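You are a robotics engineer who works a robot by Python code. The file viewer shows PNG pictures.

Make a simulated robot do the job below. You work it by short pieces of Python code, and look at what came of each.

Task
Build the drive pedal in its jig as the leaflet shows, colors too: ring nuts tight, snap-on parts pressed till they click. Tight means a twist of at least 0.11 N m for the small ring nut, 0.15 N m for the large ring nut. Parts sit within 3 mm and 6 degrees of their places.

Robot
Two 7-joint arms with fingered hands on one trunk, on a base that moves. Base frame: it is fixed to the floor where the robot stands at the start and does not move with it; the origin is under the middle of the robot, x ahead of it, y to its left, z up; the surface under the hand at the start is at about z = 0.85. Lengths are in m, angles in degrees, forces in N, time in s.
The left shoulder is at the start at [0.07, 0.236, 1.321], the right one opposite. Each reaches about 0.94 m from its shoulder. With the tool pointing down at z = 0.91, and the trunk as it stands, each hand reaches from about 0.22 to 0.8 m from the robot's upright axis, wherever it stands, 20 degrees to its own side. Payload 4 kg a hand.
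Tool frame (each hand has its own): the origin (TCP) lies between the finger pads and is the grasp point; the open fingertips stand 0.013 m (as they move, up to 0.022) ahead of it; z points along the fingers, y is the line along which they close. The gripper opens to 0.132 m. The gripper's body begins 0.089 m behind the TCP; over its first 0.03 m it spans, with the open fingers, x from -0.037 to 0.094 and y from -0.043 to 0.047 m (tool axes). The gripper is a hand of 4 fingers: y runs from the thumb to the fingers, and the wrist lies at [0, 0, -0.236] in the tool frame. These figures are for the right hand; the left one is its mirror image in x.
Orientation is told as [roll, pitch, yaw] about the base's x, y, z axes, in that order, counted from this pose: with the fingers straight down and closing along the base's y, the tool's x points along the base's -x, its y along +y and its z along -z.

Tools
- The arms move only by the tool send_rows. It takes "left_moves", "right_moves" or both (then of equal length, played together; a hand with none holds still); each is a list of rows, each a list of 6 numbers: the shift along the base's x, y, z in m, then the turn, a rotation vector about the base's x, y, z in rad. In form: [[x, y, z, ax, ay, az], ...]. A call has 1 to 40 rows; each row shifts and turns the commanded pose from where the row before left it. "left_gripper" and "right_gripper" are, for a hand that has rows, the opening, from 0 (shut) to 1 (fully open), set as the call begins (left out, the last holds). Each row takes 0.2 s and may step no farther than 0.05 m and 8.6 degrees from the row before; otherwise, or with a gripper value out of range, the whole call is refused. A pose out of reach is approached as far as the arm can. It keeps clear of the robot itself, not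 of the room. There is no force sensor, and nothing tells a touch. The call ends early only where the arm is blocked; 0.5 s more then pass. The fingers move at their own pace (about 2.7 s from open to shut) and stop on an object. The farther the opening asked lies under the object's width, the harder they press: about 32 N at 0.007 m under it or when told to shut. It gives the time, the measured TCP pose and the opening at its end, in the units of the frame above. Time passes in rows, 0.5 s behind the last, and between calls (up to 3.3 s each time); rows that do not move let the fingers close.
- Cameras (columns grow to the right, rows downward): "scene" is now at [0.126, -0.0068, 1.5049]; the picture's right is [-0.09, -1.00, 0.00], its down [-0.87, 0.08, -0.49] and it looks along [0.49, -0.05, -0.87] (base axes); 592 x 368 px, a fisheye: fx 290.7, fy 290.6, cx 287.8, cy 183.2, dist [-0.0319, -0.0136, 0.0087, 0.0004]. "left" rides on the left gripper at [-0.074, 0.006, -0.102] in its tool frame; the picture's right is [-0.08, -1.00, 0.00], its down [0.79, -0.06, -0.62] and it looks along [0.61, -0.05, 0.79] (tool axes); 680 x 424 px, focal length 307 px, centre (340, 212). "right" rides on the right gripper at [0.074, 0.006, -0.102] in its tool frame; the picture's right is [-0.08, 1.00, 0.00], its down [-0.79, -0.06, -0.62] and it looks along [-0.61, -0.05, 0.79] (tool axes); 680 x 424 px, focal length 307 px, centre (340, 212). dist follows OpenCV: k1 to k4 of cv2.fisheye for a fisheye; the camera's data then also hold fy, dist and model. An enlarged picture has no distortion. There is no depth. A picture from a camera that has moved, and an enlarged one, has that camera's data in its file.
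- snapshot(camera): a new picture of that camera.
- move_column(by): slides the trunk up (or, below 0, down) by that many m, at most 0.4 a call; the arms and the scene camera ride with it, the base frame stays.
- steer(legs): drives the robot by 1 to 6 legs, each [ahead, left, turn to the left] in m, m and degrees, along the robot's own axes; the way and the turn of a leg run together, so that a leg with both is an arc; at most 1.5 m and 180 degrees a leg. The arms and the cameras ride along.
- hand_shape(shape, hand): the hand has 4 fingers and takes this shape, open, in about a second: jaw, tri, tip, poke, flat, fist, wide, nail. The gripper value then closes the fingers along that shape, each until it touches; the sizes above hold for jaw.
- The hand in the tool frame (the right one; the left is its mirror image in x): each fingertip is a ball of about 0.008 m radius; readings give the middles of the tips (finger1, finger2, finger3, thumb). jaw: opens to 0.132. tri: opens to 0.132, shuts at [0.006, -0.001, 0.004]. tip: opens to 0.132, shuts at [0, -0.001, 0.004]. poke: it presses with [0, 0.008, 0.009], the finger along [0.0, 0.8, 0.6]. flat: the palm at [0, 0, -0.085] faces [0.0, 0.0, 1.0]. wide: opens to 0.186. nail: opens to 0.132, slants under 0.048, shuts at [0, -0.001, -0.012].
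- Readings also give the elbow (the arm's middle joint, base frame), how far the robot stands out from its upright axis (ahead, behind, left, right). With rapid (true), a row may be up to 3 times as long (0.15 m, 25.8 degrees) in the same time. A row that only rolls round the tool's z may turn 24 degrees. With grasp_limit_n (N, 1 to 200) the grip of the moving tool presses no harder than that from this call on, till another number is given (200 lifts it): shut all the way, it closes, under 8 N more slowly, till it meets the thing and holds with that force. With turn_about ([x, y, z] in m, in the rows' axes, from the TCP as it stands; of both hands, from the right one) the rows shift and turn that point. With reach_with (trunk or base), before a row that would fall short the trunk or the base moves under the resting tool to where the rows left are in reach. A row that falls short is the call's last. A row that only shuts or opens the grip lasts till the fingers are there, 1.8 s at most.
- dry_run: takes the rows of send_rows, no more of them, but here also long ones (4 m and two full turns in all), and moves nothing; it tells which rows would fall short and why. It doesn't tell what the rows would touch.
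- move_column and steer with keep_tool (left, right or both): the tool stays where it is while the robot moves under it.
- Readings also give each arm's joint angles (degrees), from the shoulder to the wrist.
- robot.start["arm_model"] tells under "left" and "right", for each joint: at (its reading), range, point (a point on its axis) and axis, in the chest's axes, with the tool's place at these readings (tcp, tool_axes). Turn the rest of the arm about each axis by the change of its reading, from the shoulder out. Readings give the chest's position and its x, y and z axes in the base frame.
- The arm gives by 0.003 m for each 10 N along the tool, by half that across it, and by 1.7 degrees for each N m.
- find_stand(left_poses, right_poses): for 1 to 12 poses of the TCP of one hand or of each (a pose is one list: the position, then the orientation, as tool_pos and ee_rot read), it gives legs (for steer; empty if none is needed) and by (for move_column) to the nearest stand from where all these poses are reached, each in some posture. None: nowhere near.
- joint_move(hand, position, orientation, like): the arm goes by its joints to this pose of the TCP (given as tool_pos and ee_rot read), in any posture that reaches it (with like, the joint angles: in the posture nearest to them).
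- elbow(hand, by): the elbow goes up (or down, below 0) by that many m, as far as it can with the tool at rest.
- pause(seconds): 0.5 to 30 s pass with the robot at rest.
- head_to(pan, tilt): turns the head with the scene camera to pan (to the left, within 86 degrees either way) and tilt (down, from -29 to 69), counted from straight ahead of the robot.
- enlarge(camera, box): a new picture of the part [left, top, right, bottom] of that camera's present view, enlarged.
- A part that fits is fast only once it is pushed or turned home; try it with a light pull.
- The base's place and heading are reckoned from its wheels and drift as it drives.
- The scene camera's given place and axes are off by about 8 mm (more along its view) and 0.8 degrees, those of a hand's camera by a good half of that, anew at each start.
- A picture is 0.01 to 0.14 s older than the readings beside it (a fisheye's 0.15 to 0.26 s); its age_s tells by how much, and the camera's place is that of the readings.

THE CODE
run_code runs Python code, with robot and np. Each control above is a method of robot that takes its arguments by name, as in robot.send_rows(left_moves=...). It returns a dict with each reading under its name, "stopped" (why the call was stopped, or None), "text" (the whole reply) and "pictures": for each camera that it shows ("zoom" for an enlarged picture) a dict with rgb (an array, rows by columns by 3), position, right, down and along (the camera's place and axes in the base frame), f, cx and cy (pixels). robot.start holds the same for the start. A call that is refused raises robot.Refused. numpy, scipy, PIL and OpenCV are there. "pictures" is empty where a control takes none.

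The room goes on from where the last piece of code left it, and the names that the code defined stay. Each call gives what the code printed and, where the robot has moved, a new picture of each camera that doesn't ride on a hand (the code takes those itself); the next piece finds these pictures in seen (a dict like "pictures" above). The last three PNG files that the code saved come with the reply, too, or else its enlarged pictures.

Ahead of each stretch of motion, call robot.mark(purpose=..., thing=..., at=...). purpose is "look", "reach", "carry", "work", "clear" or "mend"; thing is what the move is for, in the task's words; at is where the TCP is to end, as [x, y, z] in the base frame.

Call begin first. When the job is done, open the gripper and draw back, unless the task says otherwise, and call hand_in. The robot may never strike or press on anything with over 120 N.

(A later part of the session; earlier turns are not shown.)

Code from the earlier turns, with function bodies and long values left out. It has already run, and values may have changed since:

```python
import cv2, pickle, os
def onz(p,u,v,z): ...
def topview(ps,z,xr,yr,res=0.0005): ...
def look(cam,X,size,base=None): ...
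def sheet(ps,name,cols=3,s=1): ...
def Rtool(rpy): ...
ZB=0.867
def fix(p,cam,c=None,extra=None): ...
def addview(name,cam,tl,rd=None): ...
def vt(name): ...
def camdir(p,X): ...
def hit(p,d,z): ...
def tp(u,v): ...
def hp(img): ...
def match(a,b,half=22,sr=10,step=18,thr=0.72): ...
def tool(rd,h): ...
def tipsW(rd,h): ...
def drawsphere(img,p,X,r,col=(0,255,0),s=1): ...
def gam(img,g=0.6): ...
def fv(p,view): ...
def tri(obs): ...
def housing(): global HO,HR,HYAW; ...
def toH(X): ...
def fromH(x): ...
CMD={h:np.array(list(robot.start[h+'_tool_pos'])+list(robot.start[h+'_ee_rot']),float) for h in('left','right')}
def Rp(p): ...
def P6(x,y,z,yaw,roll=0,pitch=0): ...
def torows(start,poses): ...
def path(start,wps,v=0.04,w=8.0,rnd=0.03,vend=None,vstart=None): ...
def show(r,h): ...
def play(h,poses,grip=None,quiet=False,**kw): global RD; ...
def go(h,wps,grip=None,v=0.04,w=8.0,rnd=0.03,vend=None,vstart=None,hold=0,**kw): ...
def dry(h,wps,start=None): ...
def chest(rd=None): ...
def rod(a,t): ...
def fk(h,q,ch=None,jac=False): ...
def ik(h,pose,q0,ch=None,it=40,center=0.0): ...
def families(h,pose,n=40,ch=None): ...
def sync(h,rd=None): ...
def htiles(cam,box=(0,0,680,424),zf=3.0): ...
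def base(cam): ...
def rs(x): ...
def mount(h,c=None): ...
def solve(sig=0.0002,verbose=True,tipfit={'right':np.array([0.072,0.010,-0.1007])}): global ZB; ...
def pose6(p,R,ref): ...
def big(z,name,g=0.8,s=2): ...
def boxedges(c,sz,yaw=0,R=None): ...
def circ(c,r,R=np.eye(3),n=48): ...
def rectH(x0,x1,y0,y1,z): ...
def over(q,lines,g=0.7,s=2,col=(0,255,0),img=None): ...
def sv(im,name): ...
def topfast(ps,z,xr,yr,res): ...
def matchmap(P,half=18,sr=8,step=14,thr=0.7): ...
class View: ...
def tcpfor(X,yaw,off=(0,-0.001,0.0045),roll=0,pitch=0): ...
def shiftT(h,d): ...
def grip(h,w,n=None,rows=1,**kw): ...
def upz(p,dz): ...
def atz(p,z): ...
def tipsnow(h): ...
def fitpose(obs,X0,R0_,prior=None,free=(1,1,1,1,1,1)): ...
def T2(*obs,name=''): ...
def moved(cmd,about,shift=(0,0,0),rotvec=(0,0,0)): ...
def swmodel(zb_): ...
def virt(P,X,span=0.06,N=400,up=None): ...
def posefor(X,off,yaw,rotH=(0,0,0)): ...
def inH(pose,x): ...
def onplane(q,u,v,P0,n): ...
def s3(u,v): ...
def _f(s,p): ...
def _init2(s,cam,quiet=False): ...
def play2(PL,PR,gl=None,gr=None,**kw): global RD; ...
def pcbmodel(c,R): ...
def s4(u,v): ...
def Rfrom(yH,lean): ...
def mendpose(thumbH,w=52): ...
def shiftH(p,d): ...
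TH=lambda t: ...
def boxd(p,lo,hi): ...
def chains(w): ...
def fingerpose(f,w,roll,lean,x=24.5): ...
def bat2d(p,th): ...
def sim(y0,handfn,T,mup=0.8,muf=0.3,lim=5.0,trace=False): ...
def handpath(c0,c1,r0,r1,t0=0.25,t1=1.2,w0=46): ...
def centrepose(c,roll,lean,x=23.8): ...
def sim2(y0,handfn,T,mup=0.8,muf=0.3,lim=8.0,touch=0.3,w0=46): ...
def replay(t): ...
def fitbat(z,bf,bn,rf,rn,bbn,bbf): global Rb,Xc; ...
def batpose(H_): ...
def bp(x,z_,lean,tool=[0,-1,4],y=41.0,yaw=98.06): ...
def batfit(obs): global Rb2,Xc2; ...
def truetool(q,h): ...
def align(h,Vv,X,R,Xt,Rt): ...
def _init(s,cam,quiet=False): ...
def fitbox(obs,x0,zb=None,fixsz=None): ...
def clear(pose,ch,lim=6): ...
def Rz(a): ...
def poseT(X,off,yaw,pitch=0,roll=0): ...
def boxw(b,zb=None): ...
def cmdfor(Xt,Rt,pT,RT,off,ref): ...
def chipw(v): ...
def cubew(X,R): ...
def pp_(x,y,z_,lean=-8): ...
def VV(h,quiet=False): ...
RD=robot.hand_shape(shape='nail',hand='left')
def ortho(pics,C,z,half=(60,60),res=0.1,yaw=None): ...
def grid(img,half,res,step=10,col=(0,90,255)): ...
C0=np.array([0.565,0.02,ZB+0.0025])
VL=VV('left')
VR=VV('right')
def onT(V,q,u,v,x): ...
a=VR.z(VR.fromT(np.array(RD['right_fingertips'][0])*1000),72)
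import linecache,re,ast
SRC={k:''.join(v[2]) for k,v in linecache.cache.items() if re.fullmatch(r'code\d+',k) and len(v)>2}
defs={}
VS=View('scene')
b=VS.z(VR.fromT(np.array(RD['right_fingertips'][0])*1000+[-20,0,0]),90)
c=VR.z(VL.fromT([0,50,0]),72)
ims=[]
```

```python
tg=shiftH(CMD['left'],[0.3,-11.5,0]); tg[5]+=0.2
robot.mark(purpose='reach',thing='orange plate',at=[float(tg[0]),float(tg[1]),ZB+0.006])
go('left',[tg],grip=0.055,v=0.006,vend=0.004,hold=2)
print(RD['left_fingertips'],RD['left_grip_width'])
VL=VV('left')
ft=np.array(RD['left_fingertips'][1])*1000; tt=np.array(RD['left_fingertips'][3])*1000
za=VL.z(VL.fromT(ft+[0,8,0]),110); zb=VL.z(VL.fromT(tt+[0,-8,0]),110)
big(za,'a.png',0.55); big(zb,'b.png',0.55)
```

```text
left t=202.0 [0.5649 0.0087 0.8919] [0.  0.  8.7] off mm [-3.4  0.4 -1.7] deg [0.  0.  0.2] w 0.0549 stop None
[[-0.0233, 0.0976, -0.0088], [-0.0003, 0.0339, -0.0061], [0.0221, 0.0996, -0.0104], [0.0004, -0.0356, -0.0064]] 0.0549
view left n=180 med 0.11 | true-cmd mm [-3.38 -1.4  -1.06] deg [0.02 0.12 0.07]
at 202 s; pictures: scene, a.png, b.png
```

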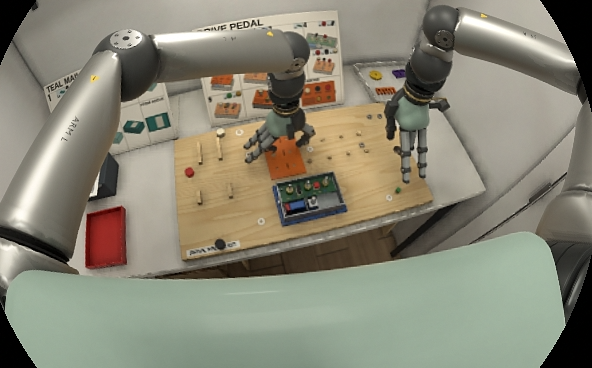

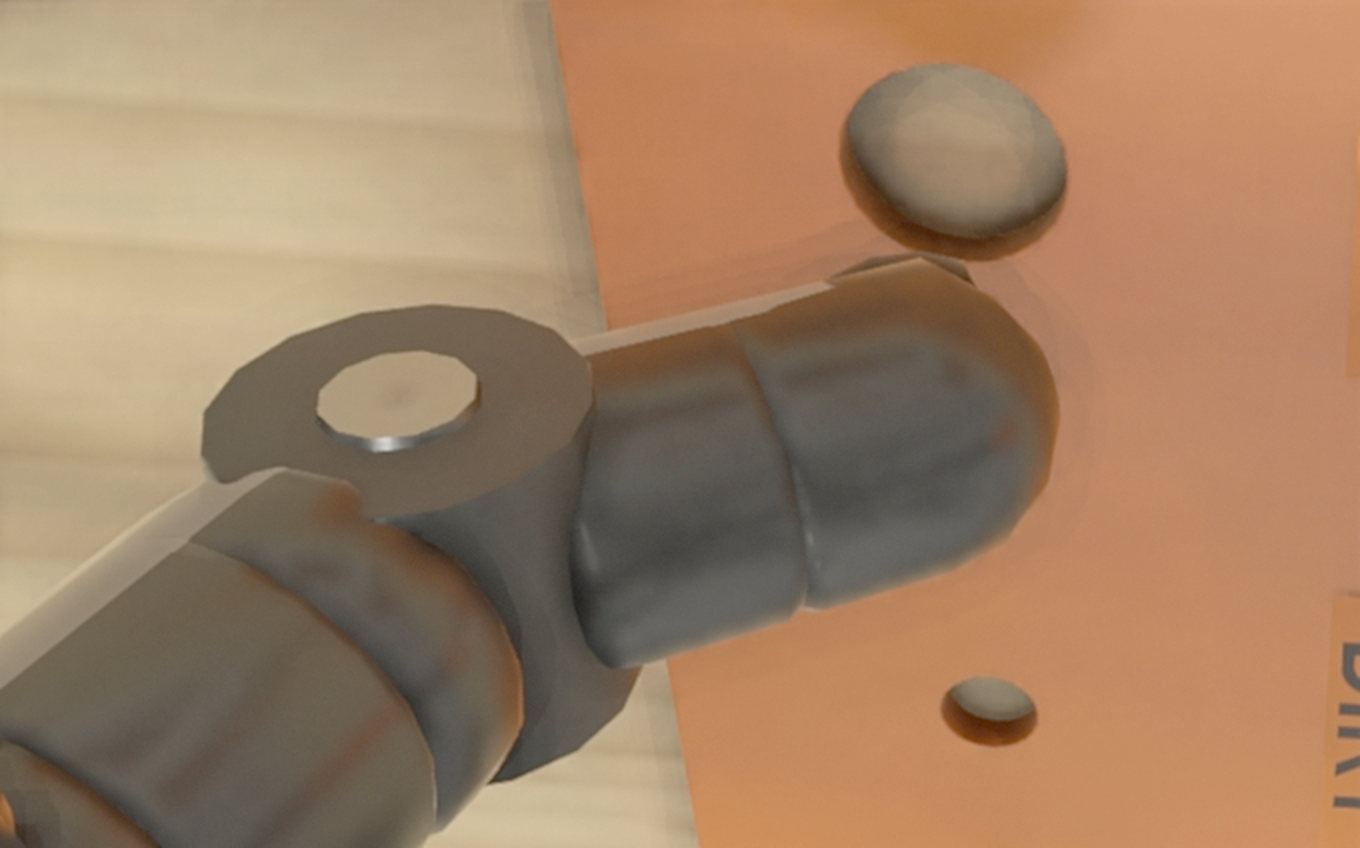

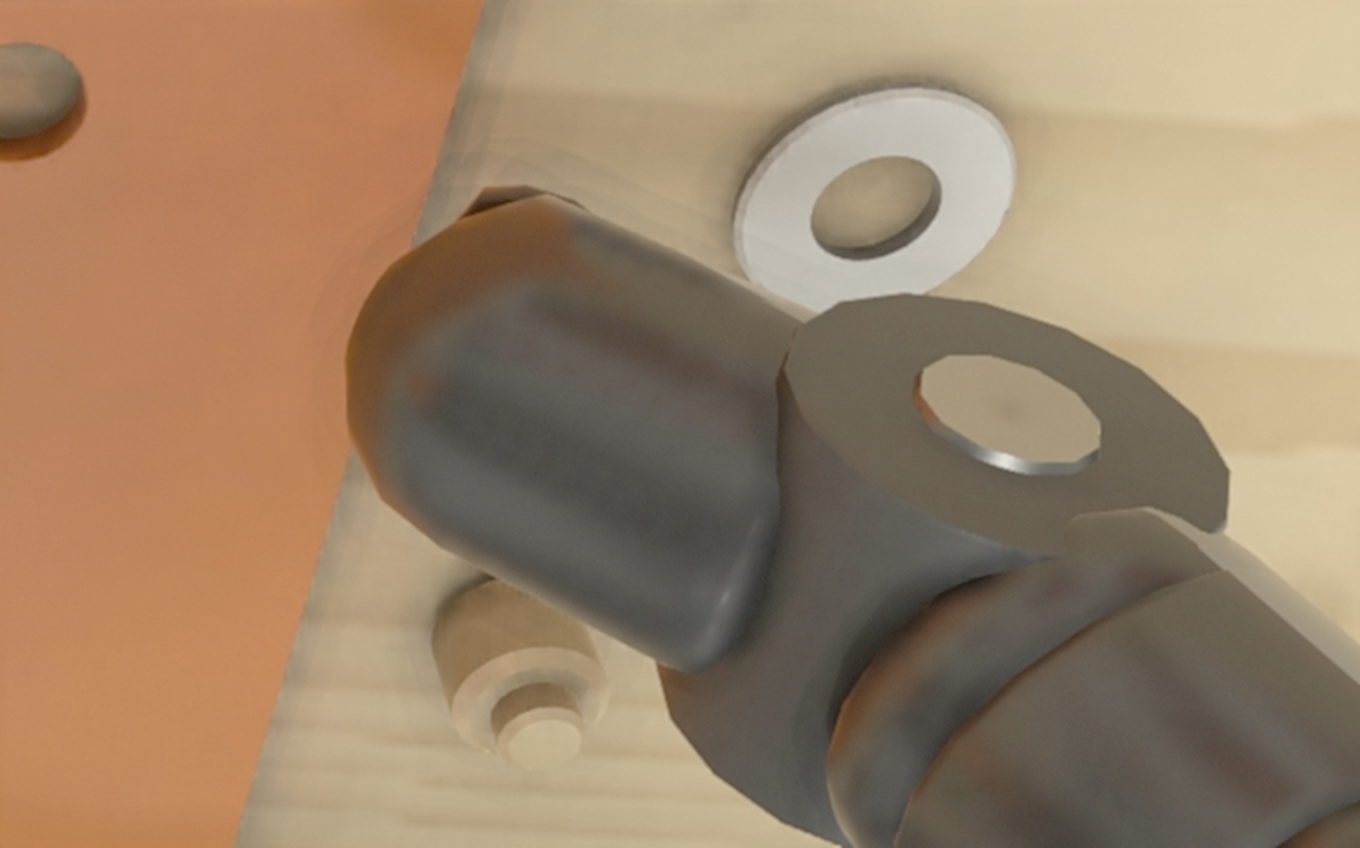

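```python
print(ft,tt)
fp=onT(VL,za,398,395,-8); tp_=onT(VL,zb,1010,410,-10)
print('pins',fp,tp_,'slants',np.degrees(np.arctan2(fp[1]-ft[1],ft[2]-fp[2])),np.degrees(np.arctan2(tt[1]-tp_[1],tt[2]-tp_[2])))
for x in(-3,-4.5,-5.5,-6.5): print(x,'finger nail',onT(VL,za,966,265,x),onT(VL,za,925,254,x),onT(VL,za,832,280,x),'thumb nail',onT(VL,zb,481,188,x),onT(VL,zb,527,186,x),onT(VL,zb,585,208,x))
PZ=ZB+0.0025
hole=onz(za,953.5/2,162/2,PZ); print('hole T',VL.toT(hole),'H-rel',(hole-C0)@HR*1000)
e1=onz(zb,484/2,0,PZ); e2=onz(zb,238/2,848/2,PZ); print('edge',VL.toT(e1),VL.toT(e2))
print('board',VL.toT([VL.p[0],VL.p[1],ZB]))
VR=VV('right'); zc=VR.z(VL.fromT([0,-20,0]),72); big(zc,'c.png',0.6)
zs=VS.z(VL.fromT([0,0,0]),90); big(zs,'d.png',0.6)
```

```text
[-0.3 33.9 -6.1] [  0.4 -35.6  -6.4]
pins [ -8.      50.8247 -15.5849] [-10.     -52.2799 -17.6496] slants 60.73289328020789 56.002572944471666
-3 finger nail [-3.     29.6504  5.4467] [-3.     31.9495  6.2579] [-3.     36.2083  3.2172] thumb nail [ -3.     -35.9253   9.3426] [ -3.     -38.6727   9.8615] [ -3.     -41.4844   7.9696]
-4.5 finger nail [-4.5    29.1832  3.1499] [-4.5    31.4328  3.9436] [-4.5    35.5998  0.9684] thumb nail [ -4.5    -34.9797   6.9619] [ -4.5    -37.6679   7.4695] [ -4.5    -40.419    5.6185]
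-5.5 finger nail [-5.5    28.8718  1.6187] [-5.5    31.0883  2.4007] [-5.5    35.1941 -0.5308] thumb nail [ -5.5    -34.3493   5.3747] [ -5.5    -36.998    5.8749] [ -5.5    -39.7087   4.051 ]
-6.5 finger nail [-6.5    28.5603  0.0875] [-6.5    30.7438  0.8579] [-6.5    34.7885 -2.03  ] thumb nail [ -6.5    -33.7189   3.7875] [ -6.5    -36.3281   4.2803] [ -6.5    -38.9985   2.4836]
hole T [-0.6204 32.9145 19.9248] H-rel [-1.6141 19.9361  0.    ]
edge [ -9.1099 -36.9582  19.8799] [ 64.9889 -37.0454  20.0396]
board [-0.0483 -0.0086 22.4135]
view right n=871 med 0.10 | true-cmd mm [ 0.66  0.86 -0.09] deg [ 0.1  -0.28  0.08]
at 202 s; pictures: c.png, d.png
```

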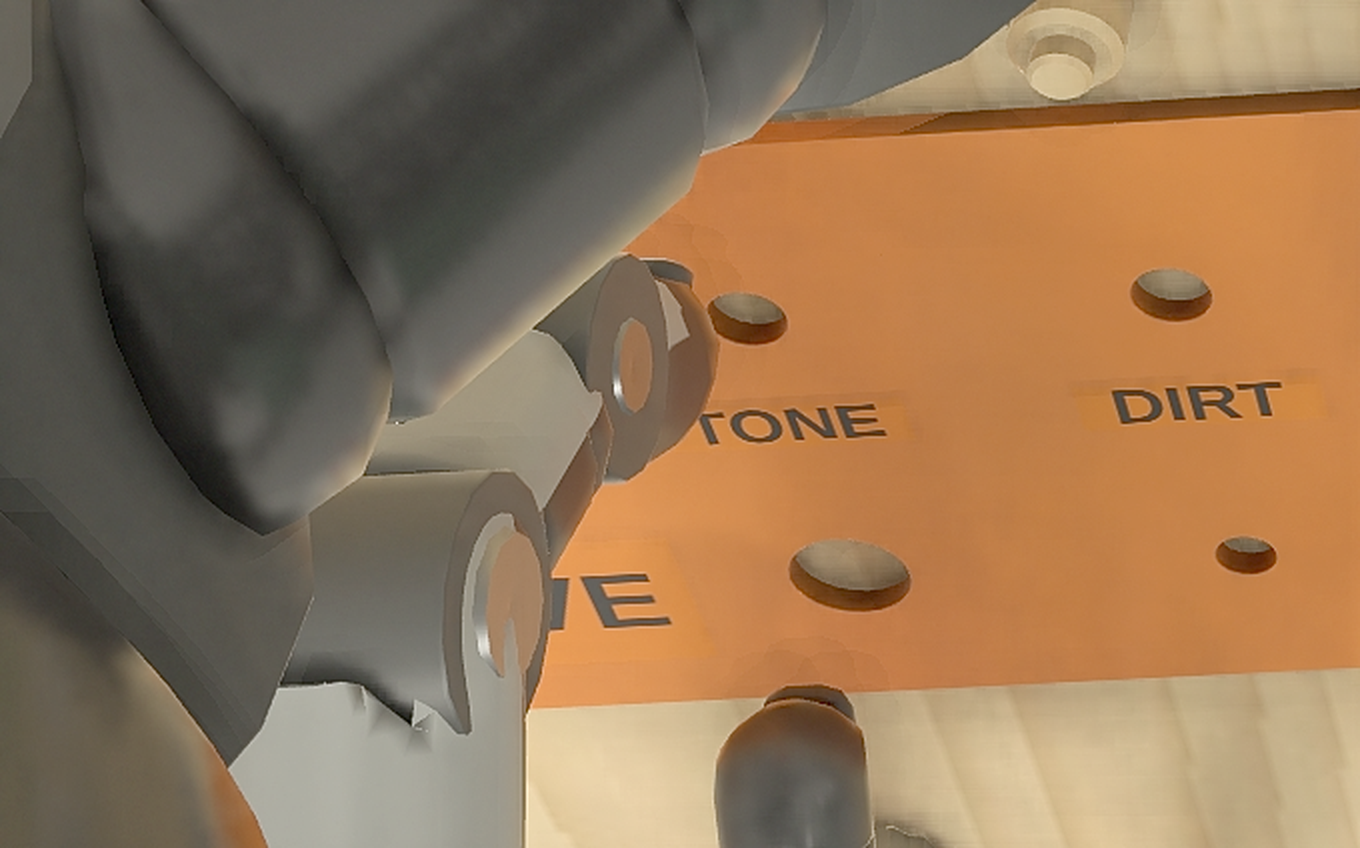

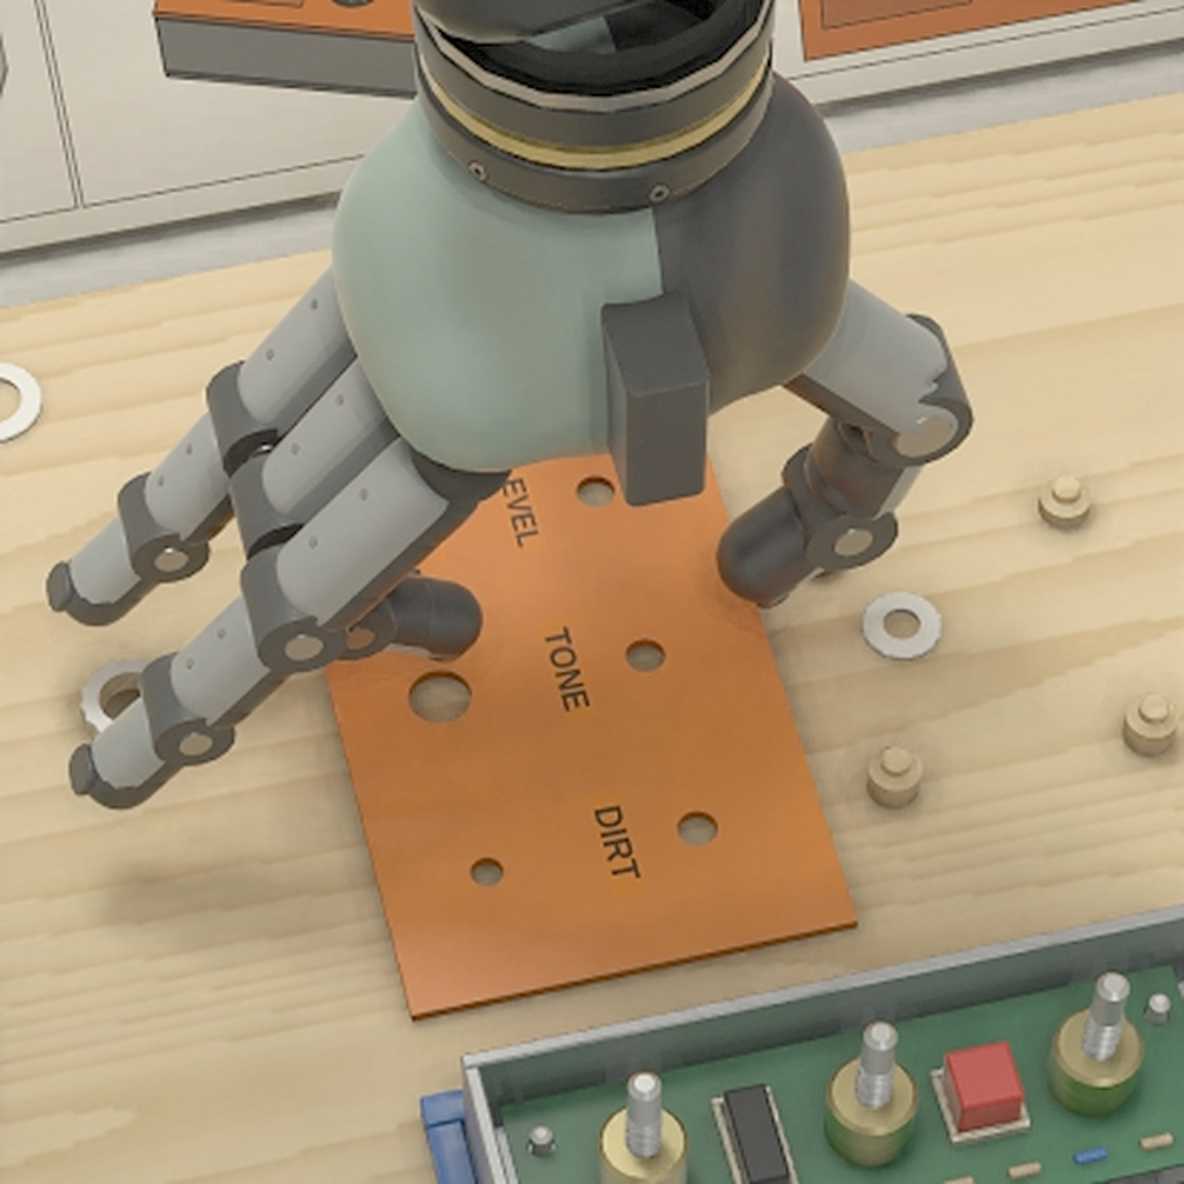

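```python
tg=shiftH(CMD['left'],[0.3,-2.0,-10.5])
go('left',[tg],grip=0.0583,v=0.005,vend=0.003,hold=2)
print(RD['left_fingertips'],RD['left_grip_width'])
VL=VV('left')
ft=np.array(RD['left_fingertips'][1])*1000; tt=np.array(RD['left_fingertips'][3])*1000
za=VL.z(VL.fromT(ft+[0,4,5]),90); zb=VL.z(VL.fromT(tt+[0,-4,5]),90)
print('hole',VL.toT(hole),'edge',VL.toT(e1),'board',VL.toT([VL.p[0],VL.p[1],ZB]))
zc=VR.z(VL.fromT([0,0,5]),72); big(zc,'c.png',0.6)
big(za,'a.png',0.55); big(zb,'b.png',0.55)
```

```text
left t=203.1 [0.5671 0.0062 0.8826] [0.  0.  8.7] off mm [-1.8 -0.1 -0.5] deg [0.  0.  0.2] w 0.0584 stop None
[[-0.0228, 0.1021, -0.0127], [-0.0004, 0.0372, -0.0044], [0.0221, 0.0996, -0.0104], [-0.0003, -0.038, -0.0048]] 0.0584
view left n=140 med 0.10 | true-cmd mm [-2.85 -1.06 -0.38] deg [0.03 0.13 0.07]
hole [ 0.2603 34.6627 10.1143] edge [ -8.232  -35.2096  10.0543] board [-0.0286 -0.0073 12.5934]
at 203 s; pictures: scene, c.png, a.png, b.png
```

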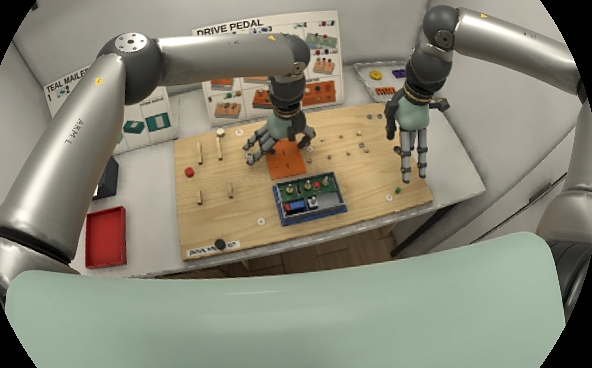

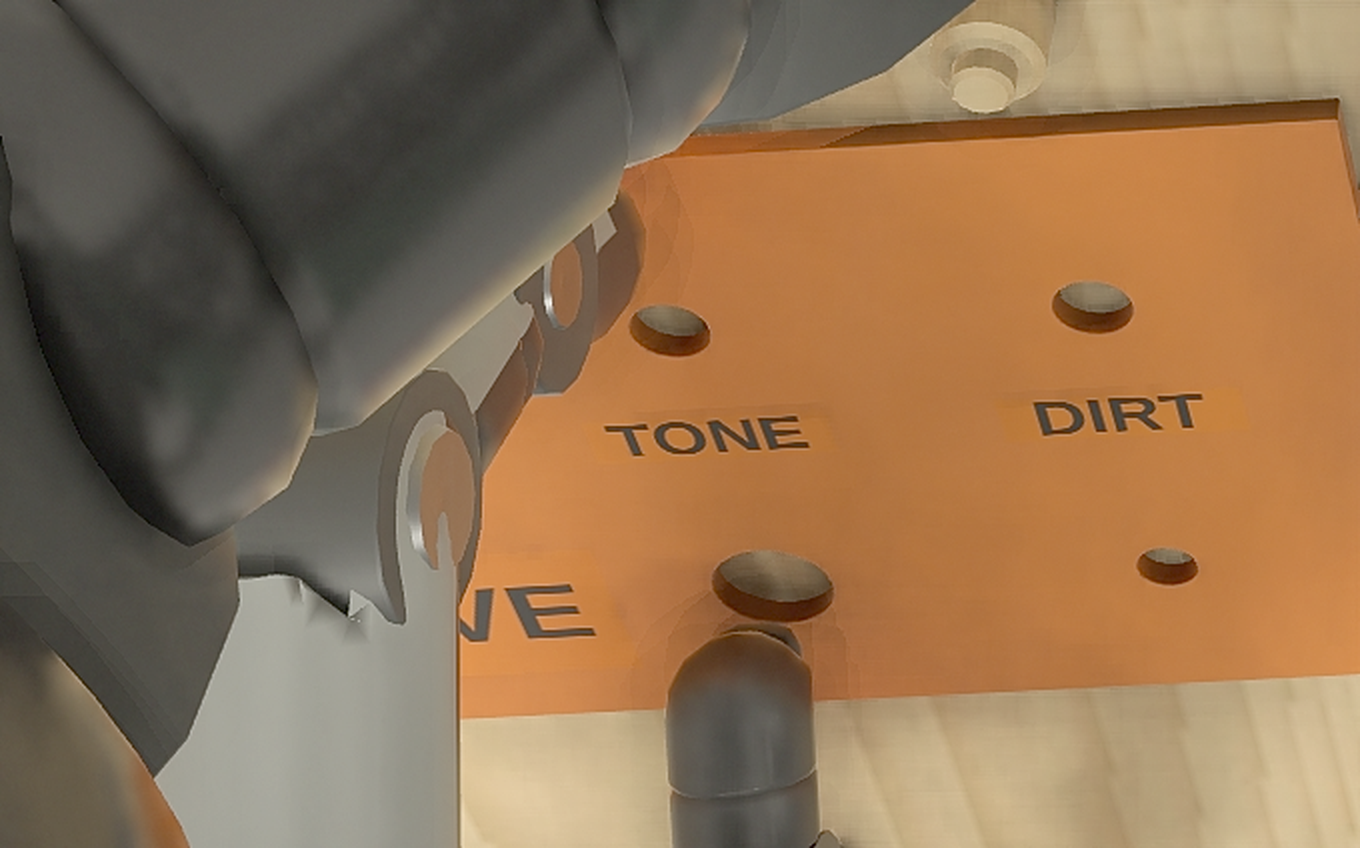

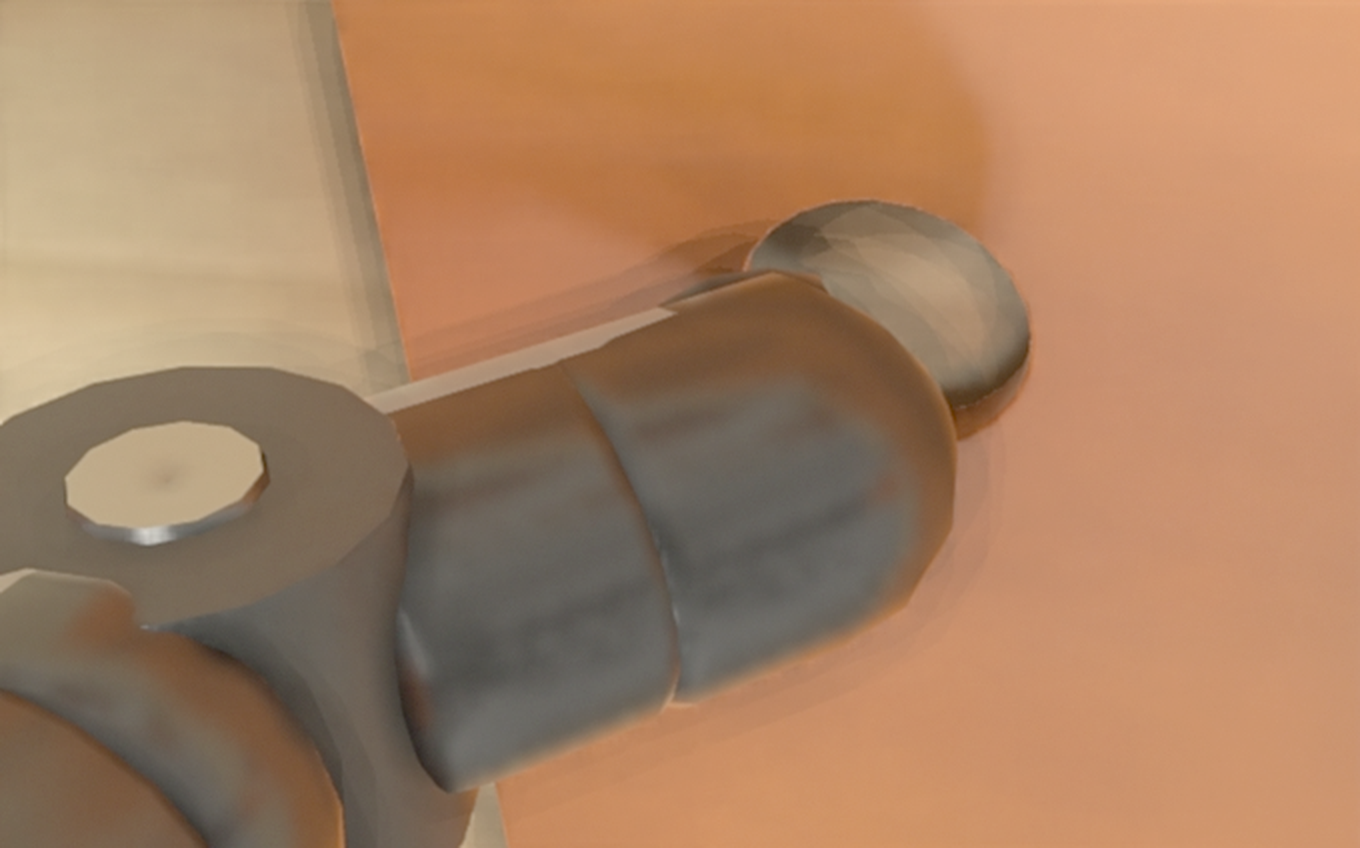

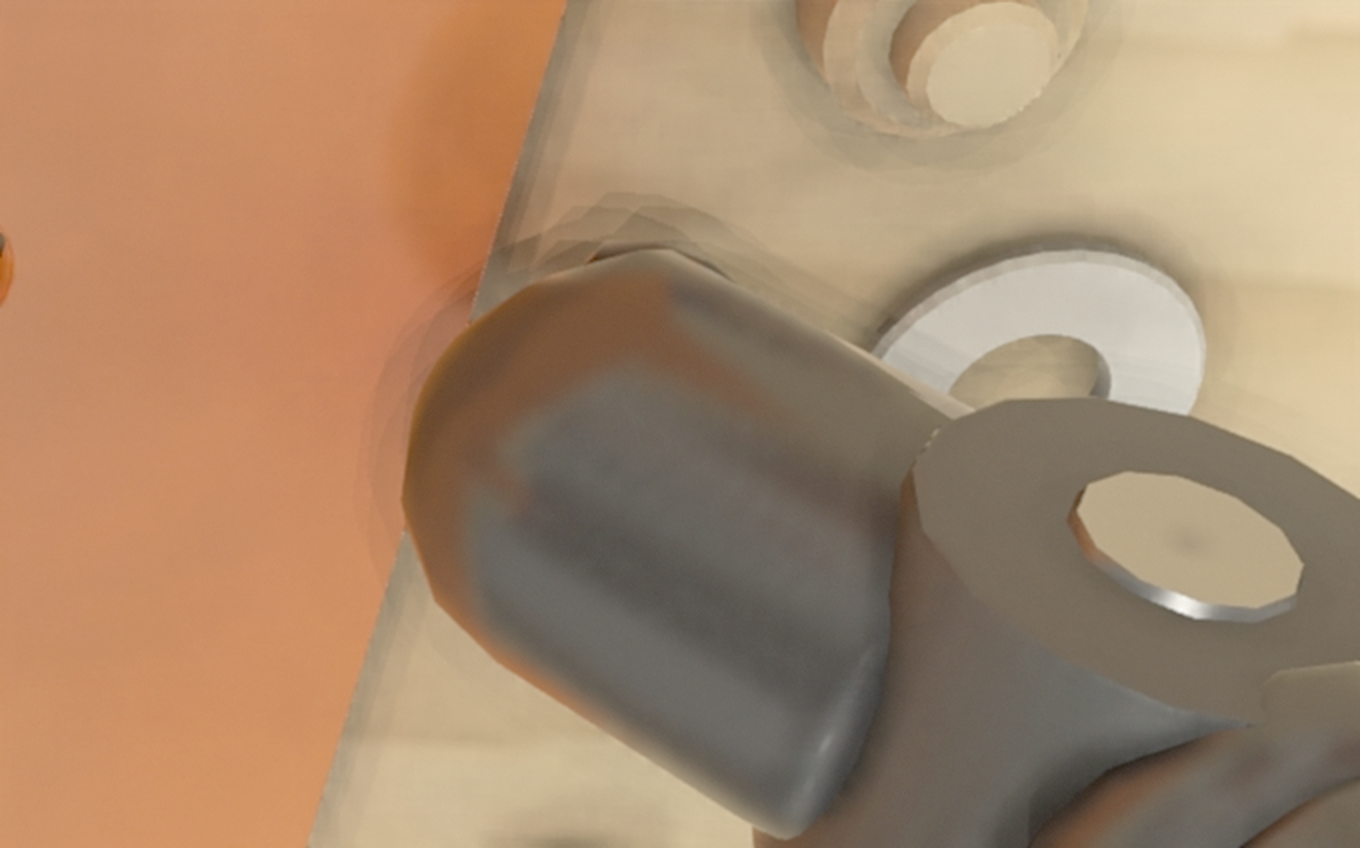

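```python
print(ft,tt)
fp=onT(VL,za,166,475,-8); tp_=onT(VL,zb,1188,540,-10)
print('pins',fp,tp_,'slants',np.degrees(np.arctan2(fp[1]-ft[1],ft[2]-fp[2])),np.degrees(np.arctan2(tt[1]-tp_[1],tt[2]-tp_[2])))
for x in(-4.5,-5.5): print(x,'finger nail',onT(VL,za,820,281,x),onT(VL,za,772,268,x),onT(VL,za,663,305,x),'thumb nail',onT(VL,zb,600,251,x),onT(VL,zb,655,246,x),onT(VL,zb,727,275,x))
VR=VV('right'); zc=VR.z(VL.fromT([0,0,5]),72)
for y in(33,35,37): print('nail tip by right cam',VL.toT(onplane(zc,752,623,VL.fromT([0,y,0]),VL.R[:,1])))
print('hole by right',VL.toT(onz(zc,773/2,585/2,PZ)))
```

```text
[-0.4 37.2 -4.4] [ -0.3 -38.   -4.8]
pins [ -8.      54.8395 -15.5379] [-10.     -52.9416 -18.8039] slants 57.73084017923078 46.855470274460004
-4.5 finger nail [-4.5    36.1363  5.7241] [-4.5    38.35    6.5146] [-4.5    42.1393  3.0684] thumb nail [ -4.5    -39.0526   7.218 ] [ -4.5    -41.7704   7.9381] [ -4.5    -44.4967   5.9032]
-5.5 finger nail [-5.5    35.7228  4.1551] [-5.5   37.904  4.934] [-5.5    41.6377  1.5384] thumb nail [ -5.5    -38.3624   5.6271] [ -5.5    -41.0403   6.3366] [ -5.5    -43.7266   4.3316]
view right n=869 med 0.10 | true-cmd mm [ 0.61  0.81 -0.07] deg [ 0.1  -0.29  0.07]
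nail tip by right cam [-0.4551 33.      4.0852]
nail tip by right cam [-1.2609 35.      5.5115]
nail tip by right cam [-2.0667 37.      6.9378]
hole by right [ 0.1975 34.7473 10.1142]
at 203 s; pictures: 1391_zoom.png, 1392_zoom.png, 1393_zoom.png
```

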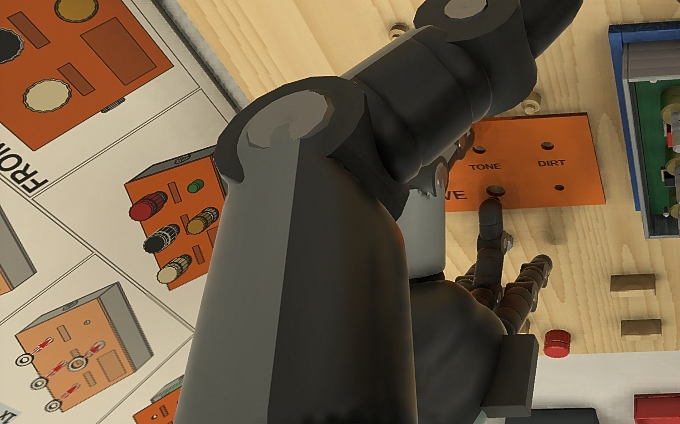

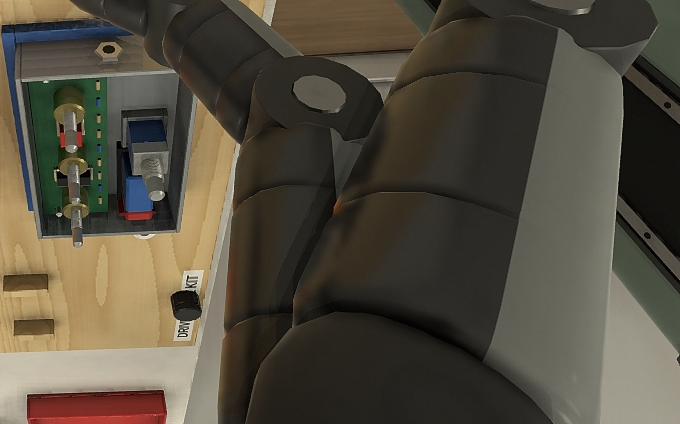

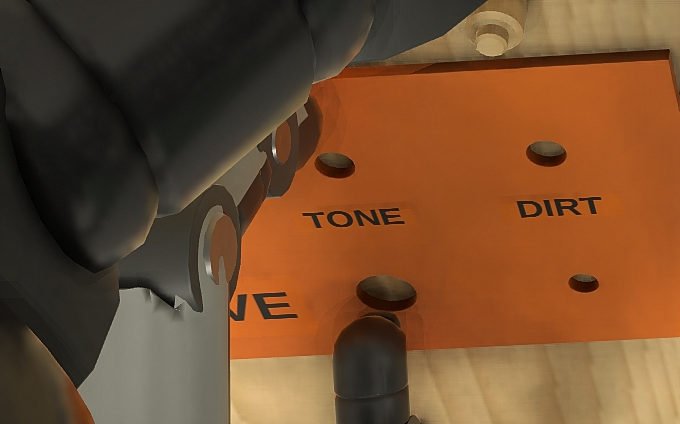

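```python
tg=moved(CMD['left'],CMD['left'][:3],HR@np.array([-0.7,-0.9,-9.0])/1000,HR@np.array([-0.6,0,0]))
go('left',[tg],v=0.004,vend=0.002)
print(RD['left_fingertips'])
grip('left',0.047,10)
print(RD['left_fingertips'])
VL=VV('left')
ft=np.array(RD['left_fingertips'][1])*1000; tt=np.array(RD['left_fingertips'][3])*1000
za=VL.z(VL.fromT(ft+[0,4,5]),90); zb=VL.z(VL.fromT(tt+[0,-4,5]),90)
print('hole',VL.toT(hole),'edge',VL.toT(e1),'board',VL.toT([VL.p[0],VL.p[1],ZB]))
zc=VR.z(VL.fromT([0,0,5]),72); big(zc,'c.png',0.6)
big(za,'a.png',0.55); big(zb,'b.png',0.55)
```

```text
left t=204.1 [0.5664 0.0059 0.8757] [-0.5  0.   8.6] off mm [-1.9  0.6  1.6] deg [ 0.1 -0.   0.1] w 0.0581 stop None
[[-0.0228, 0.1021, -0.0127], [-0.0004, 0.0372, -0.0044], [0.0221, 0.0996, -0.0104], [0.0001, -0.0379, -0.0058]]
left t=204.8 [0.5661 0.0059 0.8733] [-0.4  0.1  8.6] off mm [-2.2  0.6 -0.8] deg [0.2 0.1 0.1] w 0.0528 stop None
  tips [0.0005, 0.0313, -0.0084] [0.0, -0.033, -0.0113]
[[-0.0228, 0.1021, -0.0127], [0.0005, 0.0313, -0.0084], [0.0231, 0.1017, -0.0129], [0.0, -0.033, -0.0113]]
view left n=62 med 0.12 | true-cmd mm [-3.09 -1.17 -0.44] deg [0.28 0.28 0.1 ]
hole [-0.7053 35.6401  0.8268] edge [ -9.1581 -34.2361   1.18  ] board [-0.0177  0.02    3.532 ]
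at 205 s; pictures: scene, c.png, a.png, b.png
```

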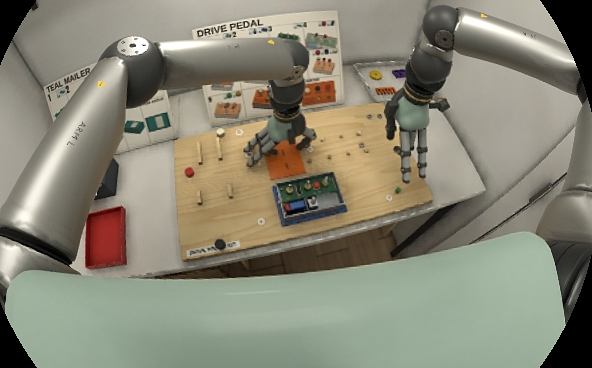

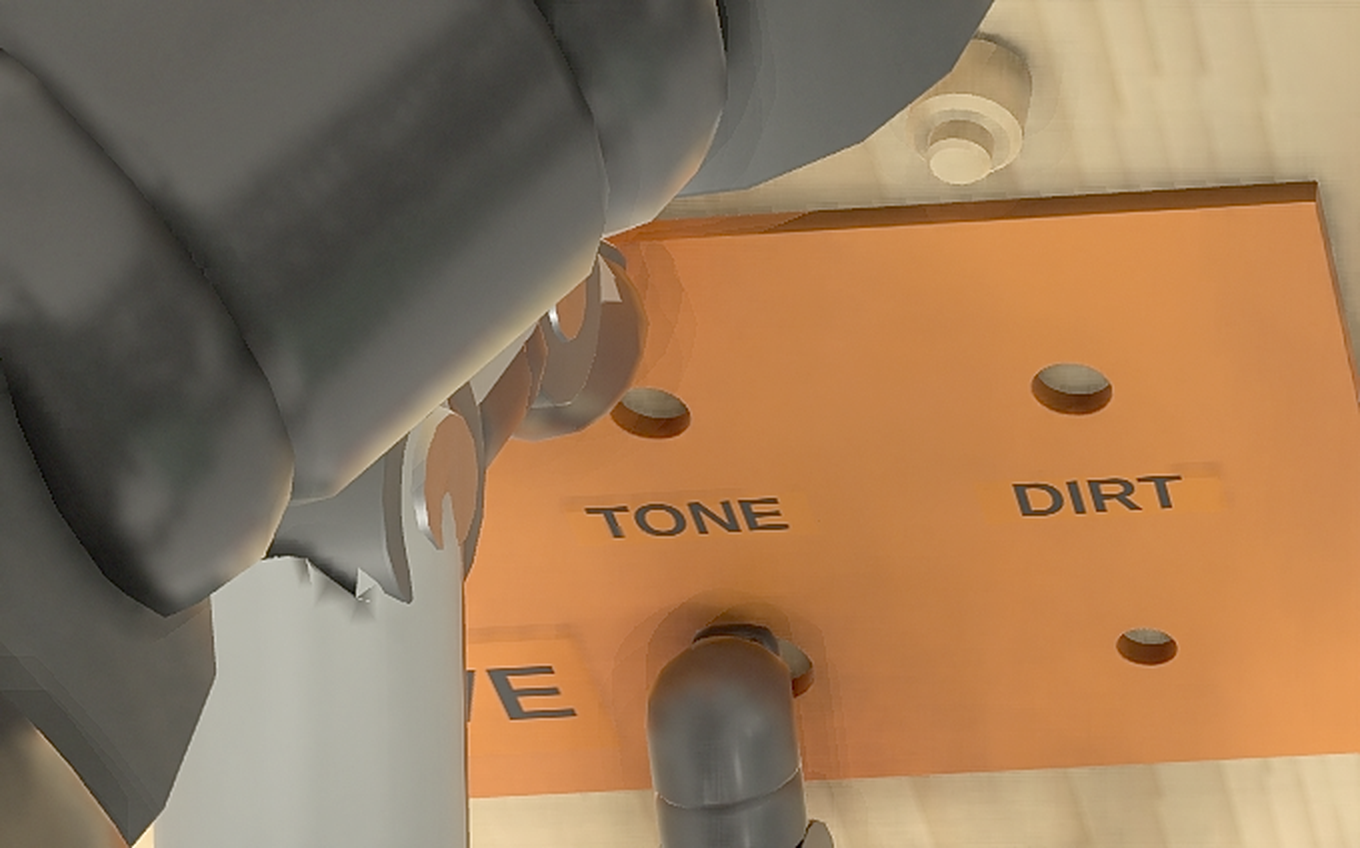

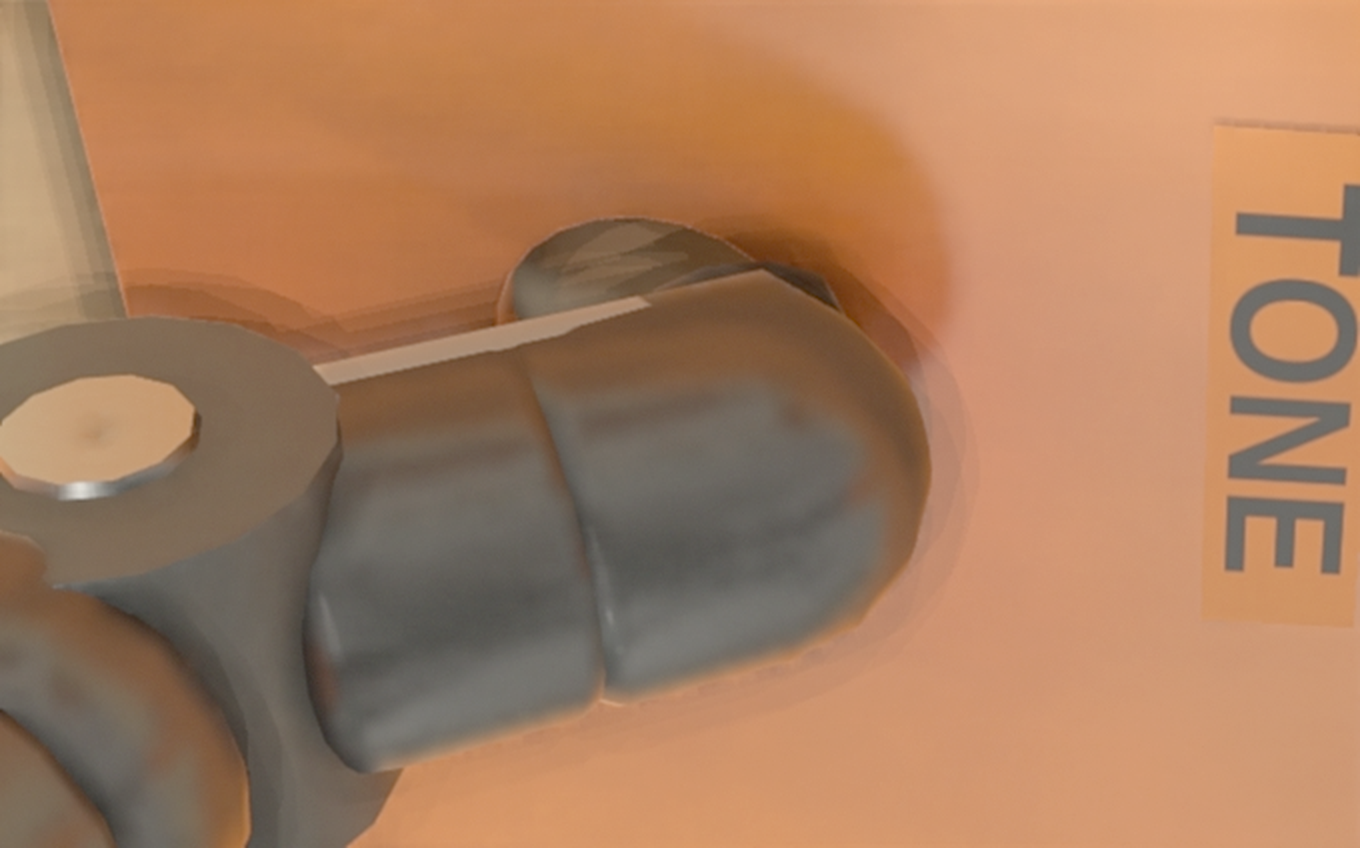

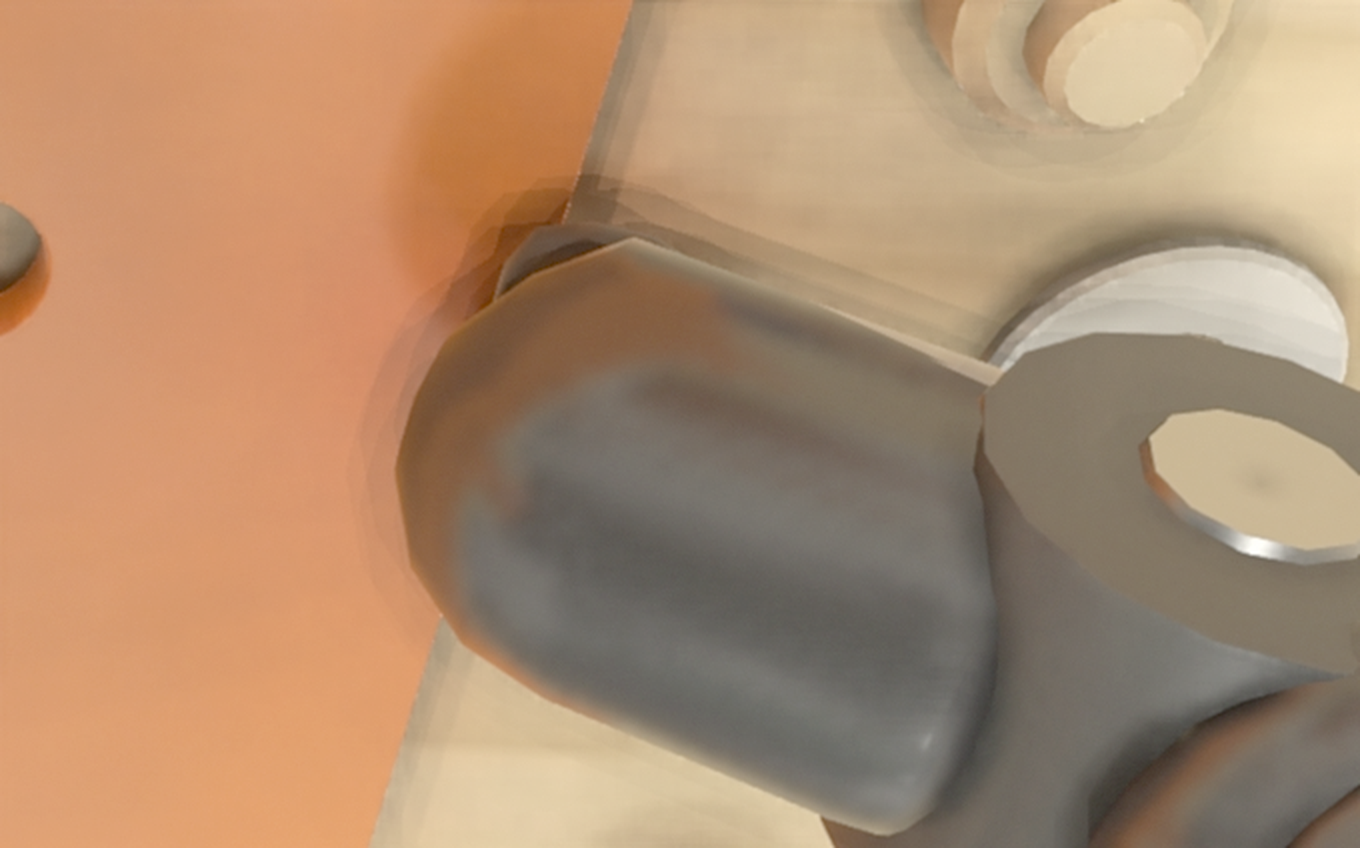

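```python
r_=robot.snapshot(camera='left'); print({k:v for k,v in r_.items() if k.startswith('left') or k=='time'}); print(r_['text'][:1500])
VL=VV('left')
ts=[VL.z(C0+HR@np.array([x,y,0])/1000,150) for x,y in[(-50,35),(-50,-35),(0,35),(0,-45),(0,0),(35,40),(35,-40),(35,0),(-50,0)]]
o=ortho(ts,C0,C0[2],(85,110),0.16); sv(grid(o,(85,110),0.16),'o.png')
```

```text
{}
taken
view left n=73 med 0.10 | true-cmd mm [-3.06 -1.18 -0.47] deg [0.26 0.32 0.1 ]
at 205 s; pictures: o.png
```

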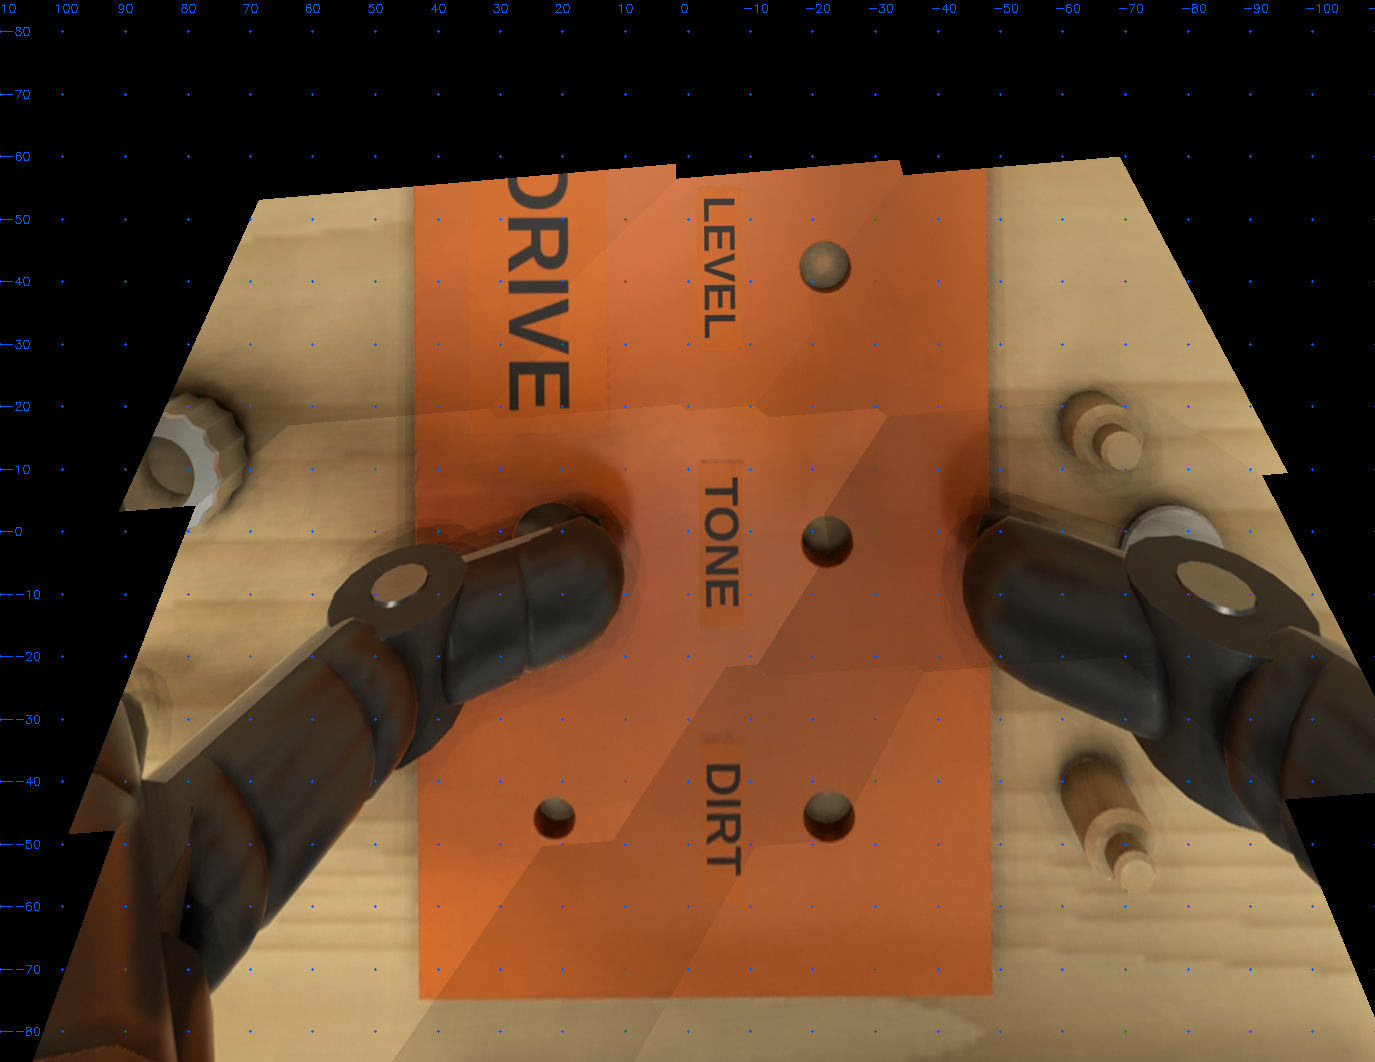

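```python
RD=robot.pause(seconds=0.5); show(RD,'left'); print(RD['left_fingertips'])
VL=VV('left')
ft=np.array(RD['left_fingertips'][1])*1000; tt=np.array(RD['left_fingertips'][3])*1000
fp=onT(VL,za,97,430,-8); tp_=onT(VL,zb,1262,482,-10)
print('pins',fp,tp_,'slants',np.degrees(np.arctan2(fp[1]-ft[1],ft[2]-fp[2])),np.degrees(np.arctan2(tt[1]-tp_[1],tt[2]-tp_[2])))
for x in(-4.5,-5.5): print(x,'finger nail',onT(VL,za,825,279,x),onT(VL,za,775,261,x),'thumb nail',onT(VL,zb,502,272,x),onT(VL,zb,537,227,x),onT(VL,zb,600,226,x))
zs=VS.z(VL.fromT([0,-25,0]),90); 
za2=VL.z(VL.fromT(ft+[0,-2,8]),72); zb2=VL.z(VL.fromT(tt+[0,2,10]),72)
sv(np.hstack([over(za2,[],0.45)[:,340:1020],over(zb2,[],0.45)[:,340:1020]]),'a.png')
sv(cv2.resize(gam(zs['rgb'],0.6)[190:400,130:430],None,fx=4,fy=4,interpolation=cv2.INTER_CUBIC),'b.png')
```

```text
left t=205.3 [0.5662 0.0057 0.8734] [-0.1  0.   8.6] off mm [-2.1  0.4 -0.7] deg [ 0.5 -0.   0.1] w 0.0398 stop None
[[-0.0228, 0.1009, -0.0112], [0.0005, 0.0282, -0.0114], [0.0238, 0.1003, -0.0101], [-0.0001, -0.0317, -0.0126]]
view left n=97 med 0.10 | true-cmd mm [-2.7  -1.36 -0.3 ] deg [0.36 0.31 0.06]
pins [ -8.      52.3688 -17.4361] [-10.     -51.3968 -21.3008] slants 75.97733520843424 66.16734218206447
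-4.5 finger nail [-4.5    29.9623  0.3396] [-4.5    32.2239  1.4509] thumb nail [ -4.5    -28.6548  -3.0399] [ -4.5    -30.9257   0.5023] [ -4.5    -33.7677   0.8855]
-5.5 finger nail [-5.5    29.6441 -1.1573] [-5.5    31.8723 -0.0624] thumb nail [ -5.5    -28.1074  -4.4869] [ -5.5    -30.3448  -0.997 ] [ -5.5    -33.1449  -0.6195]
at 205 s; pictures: scene, a.png, b.png
```

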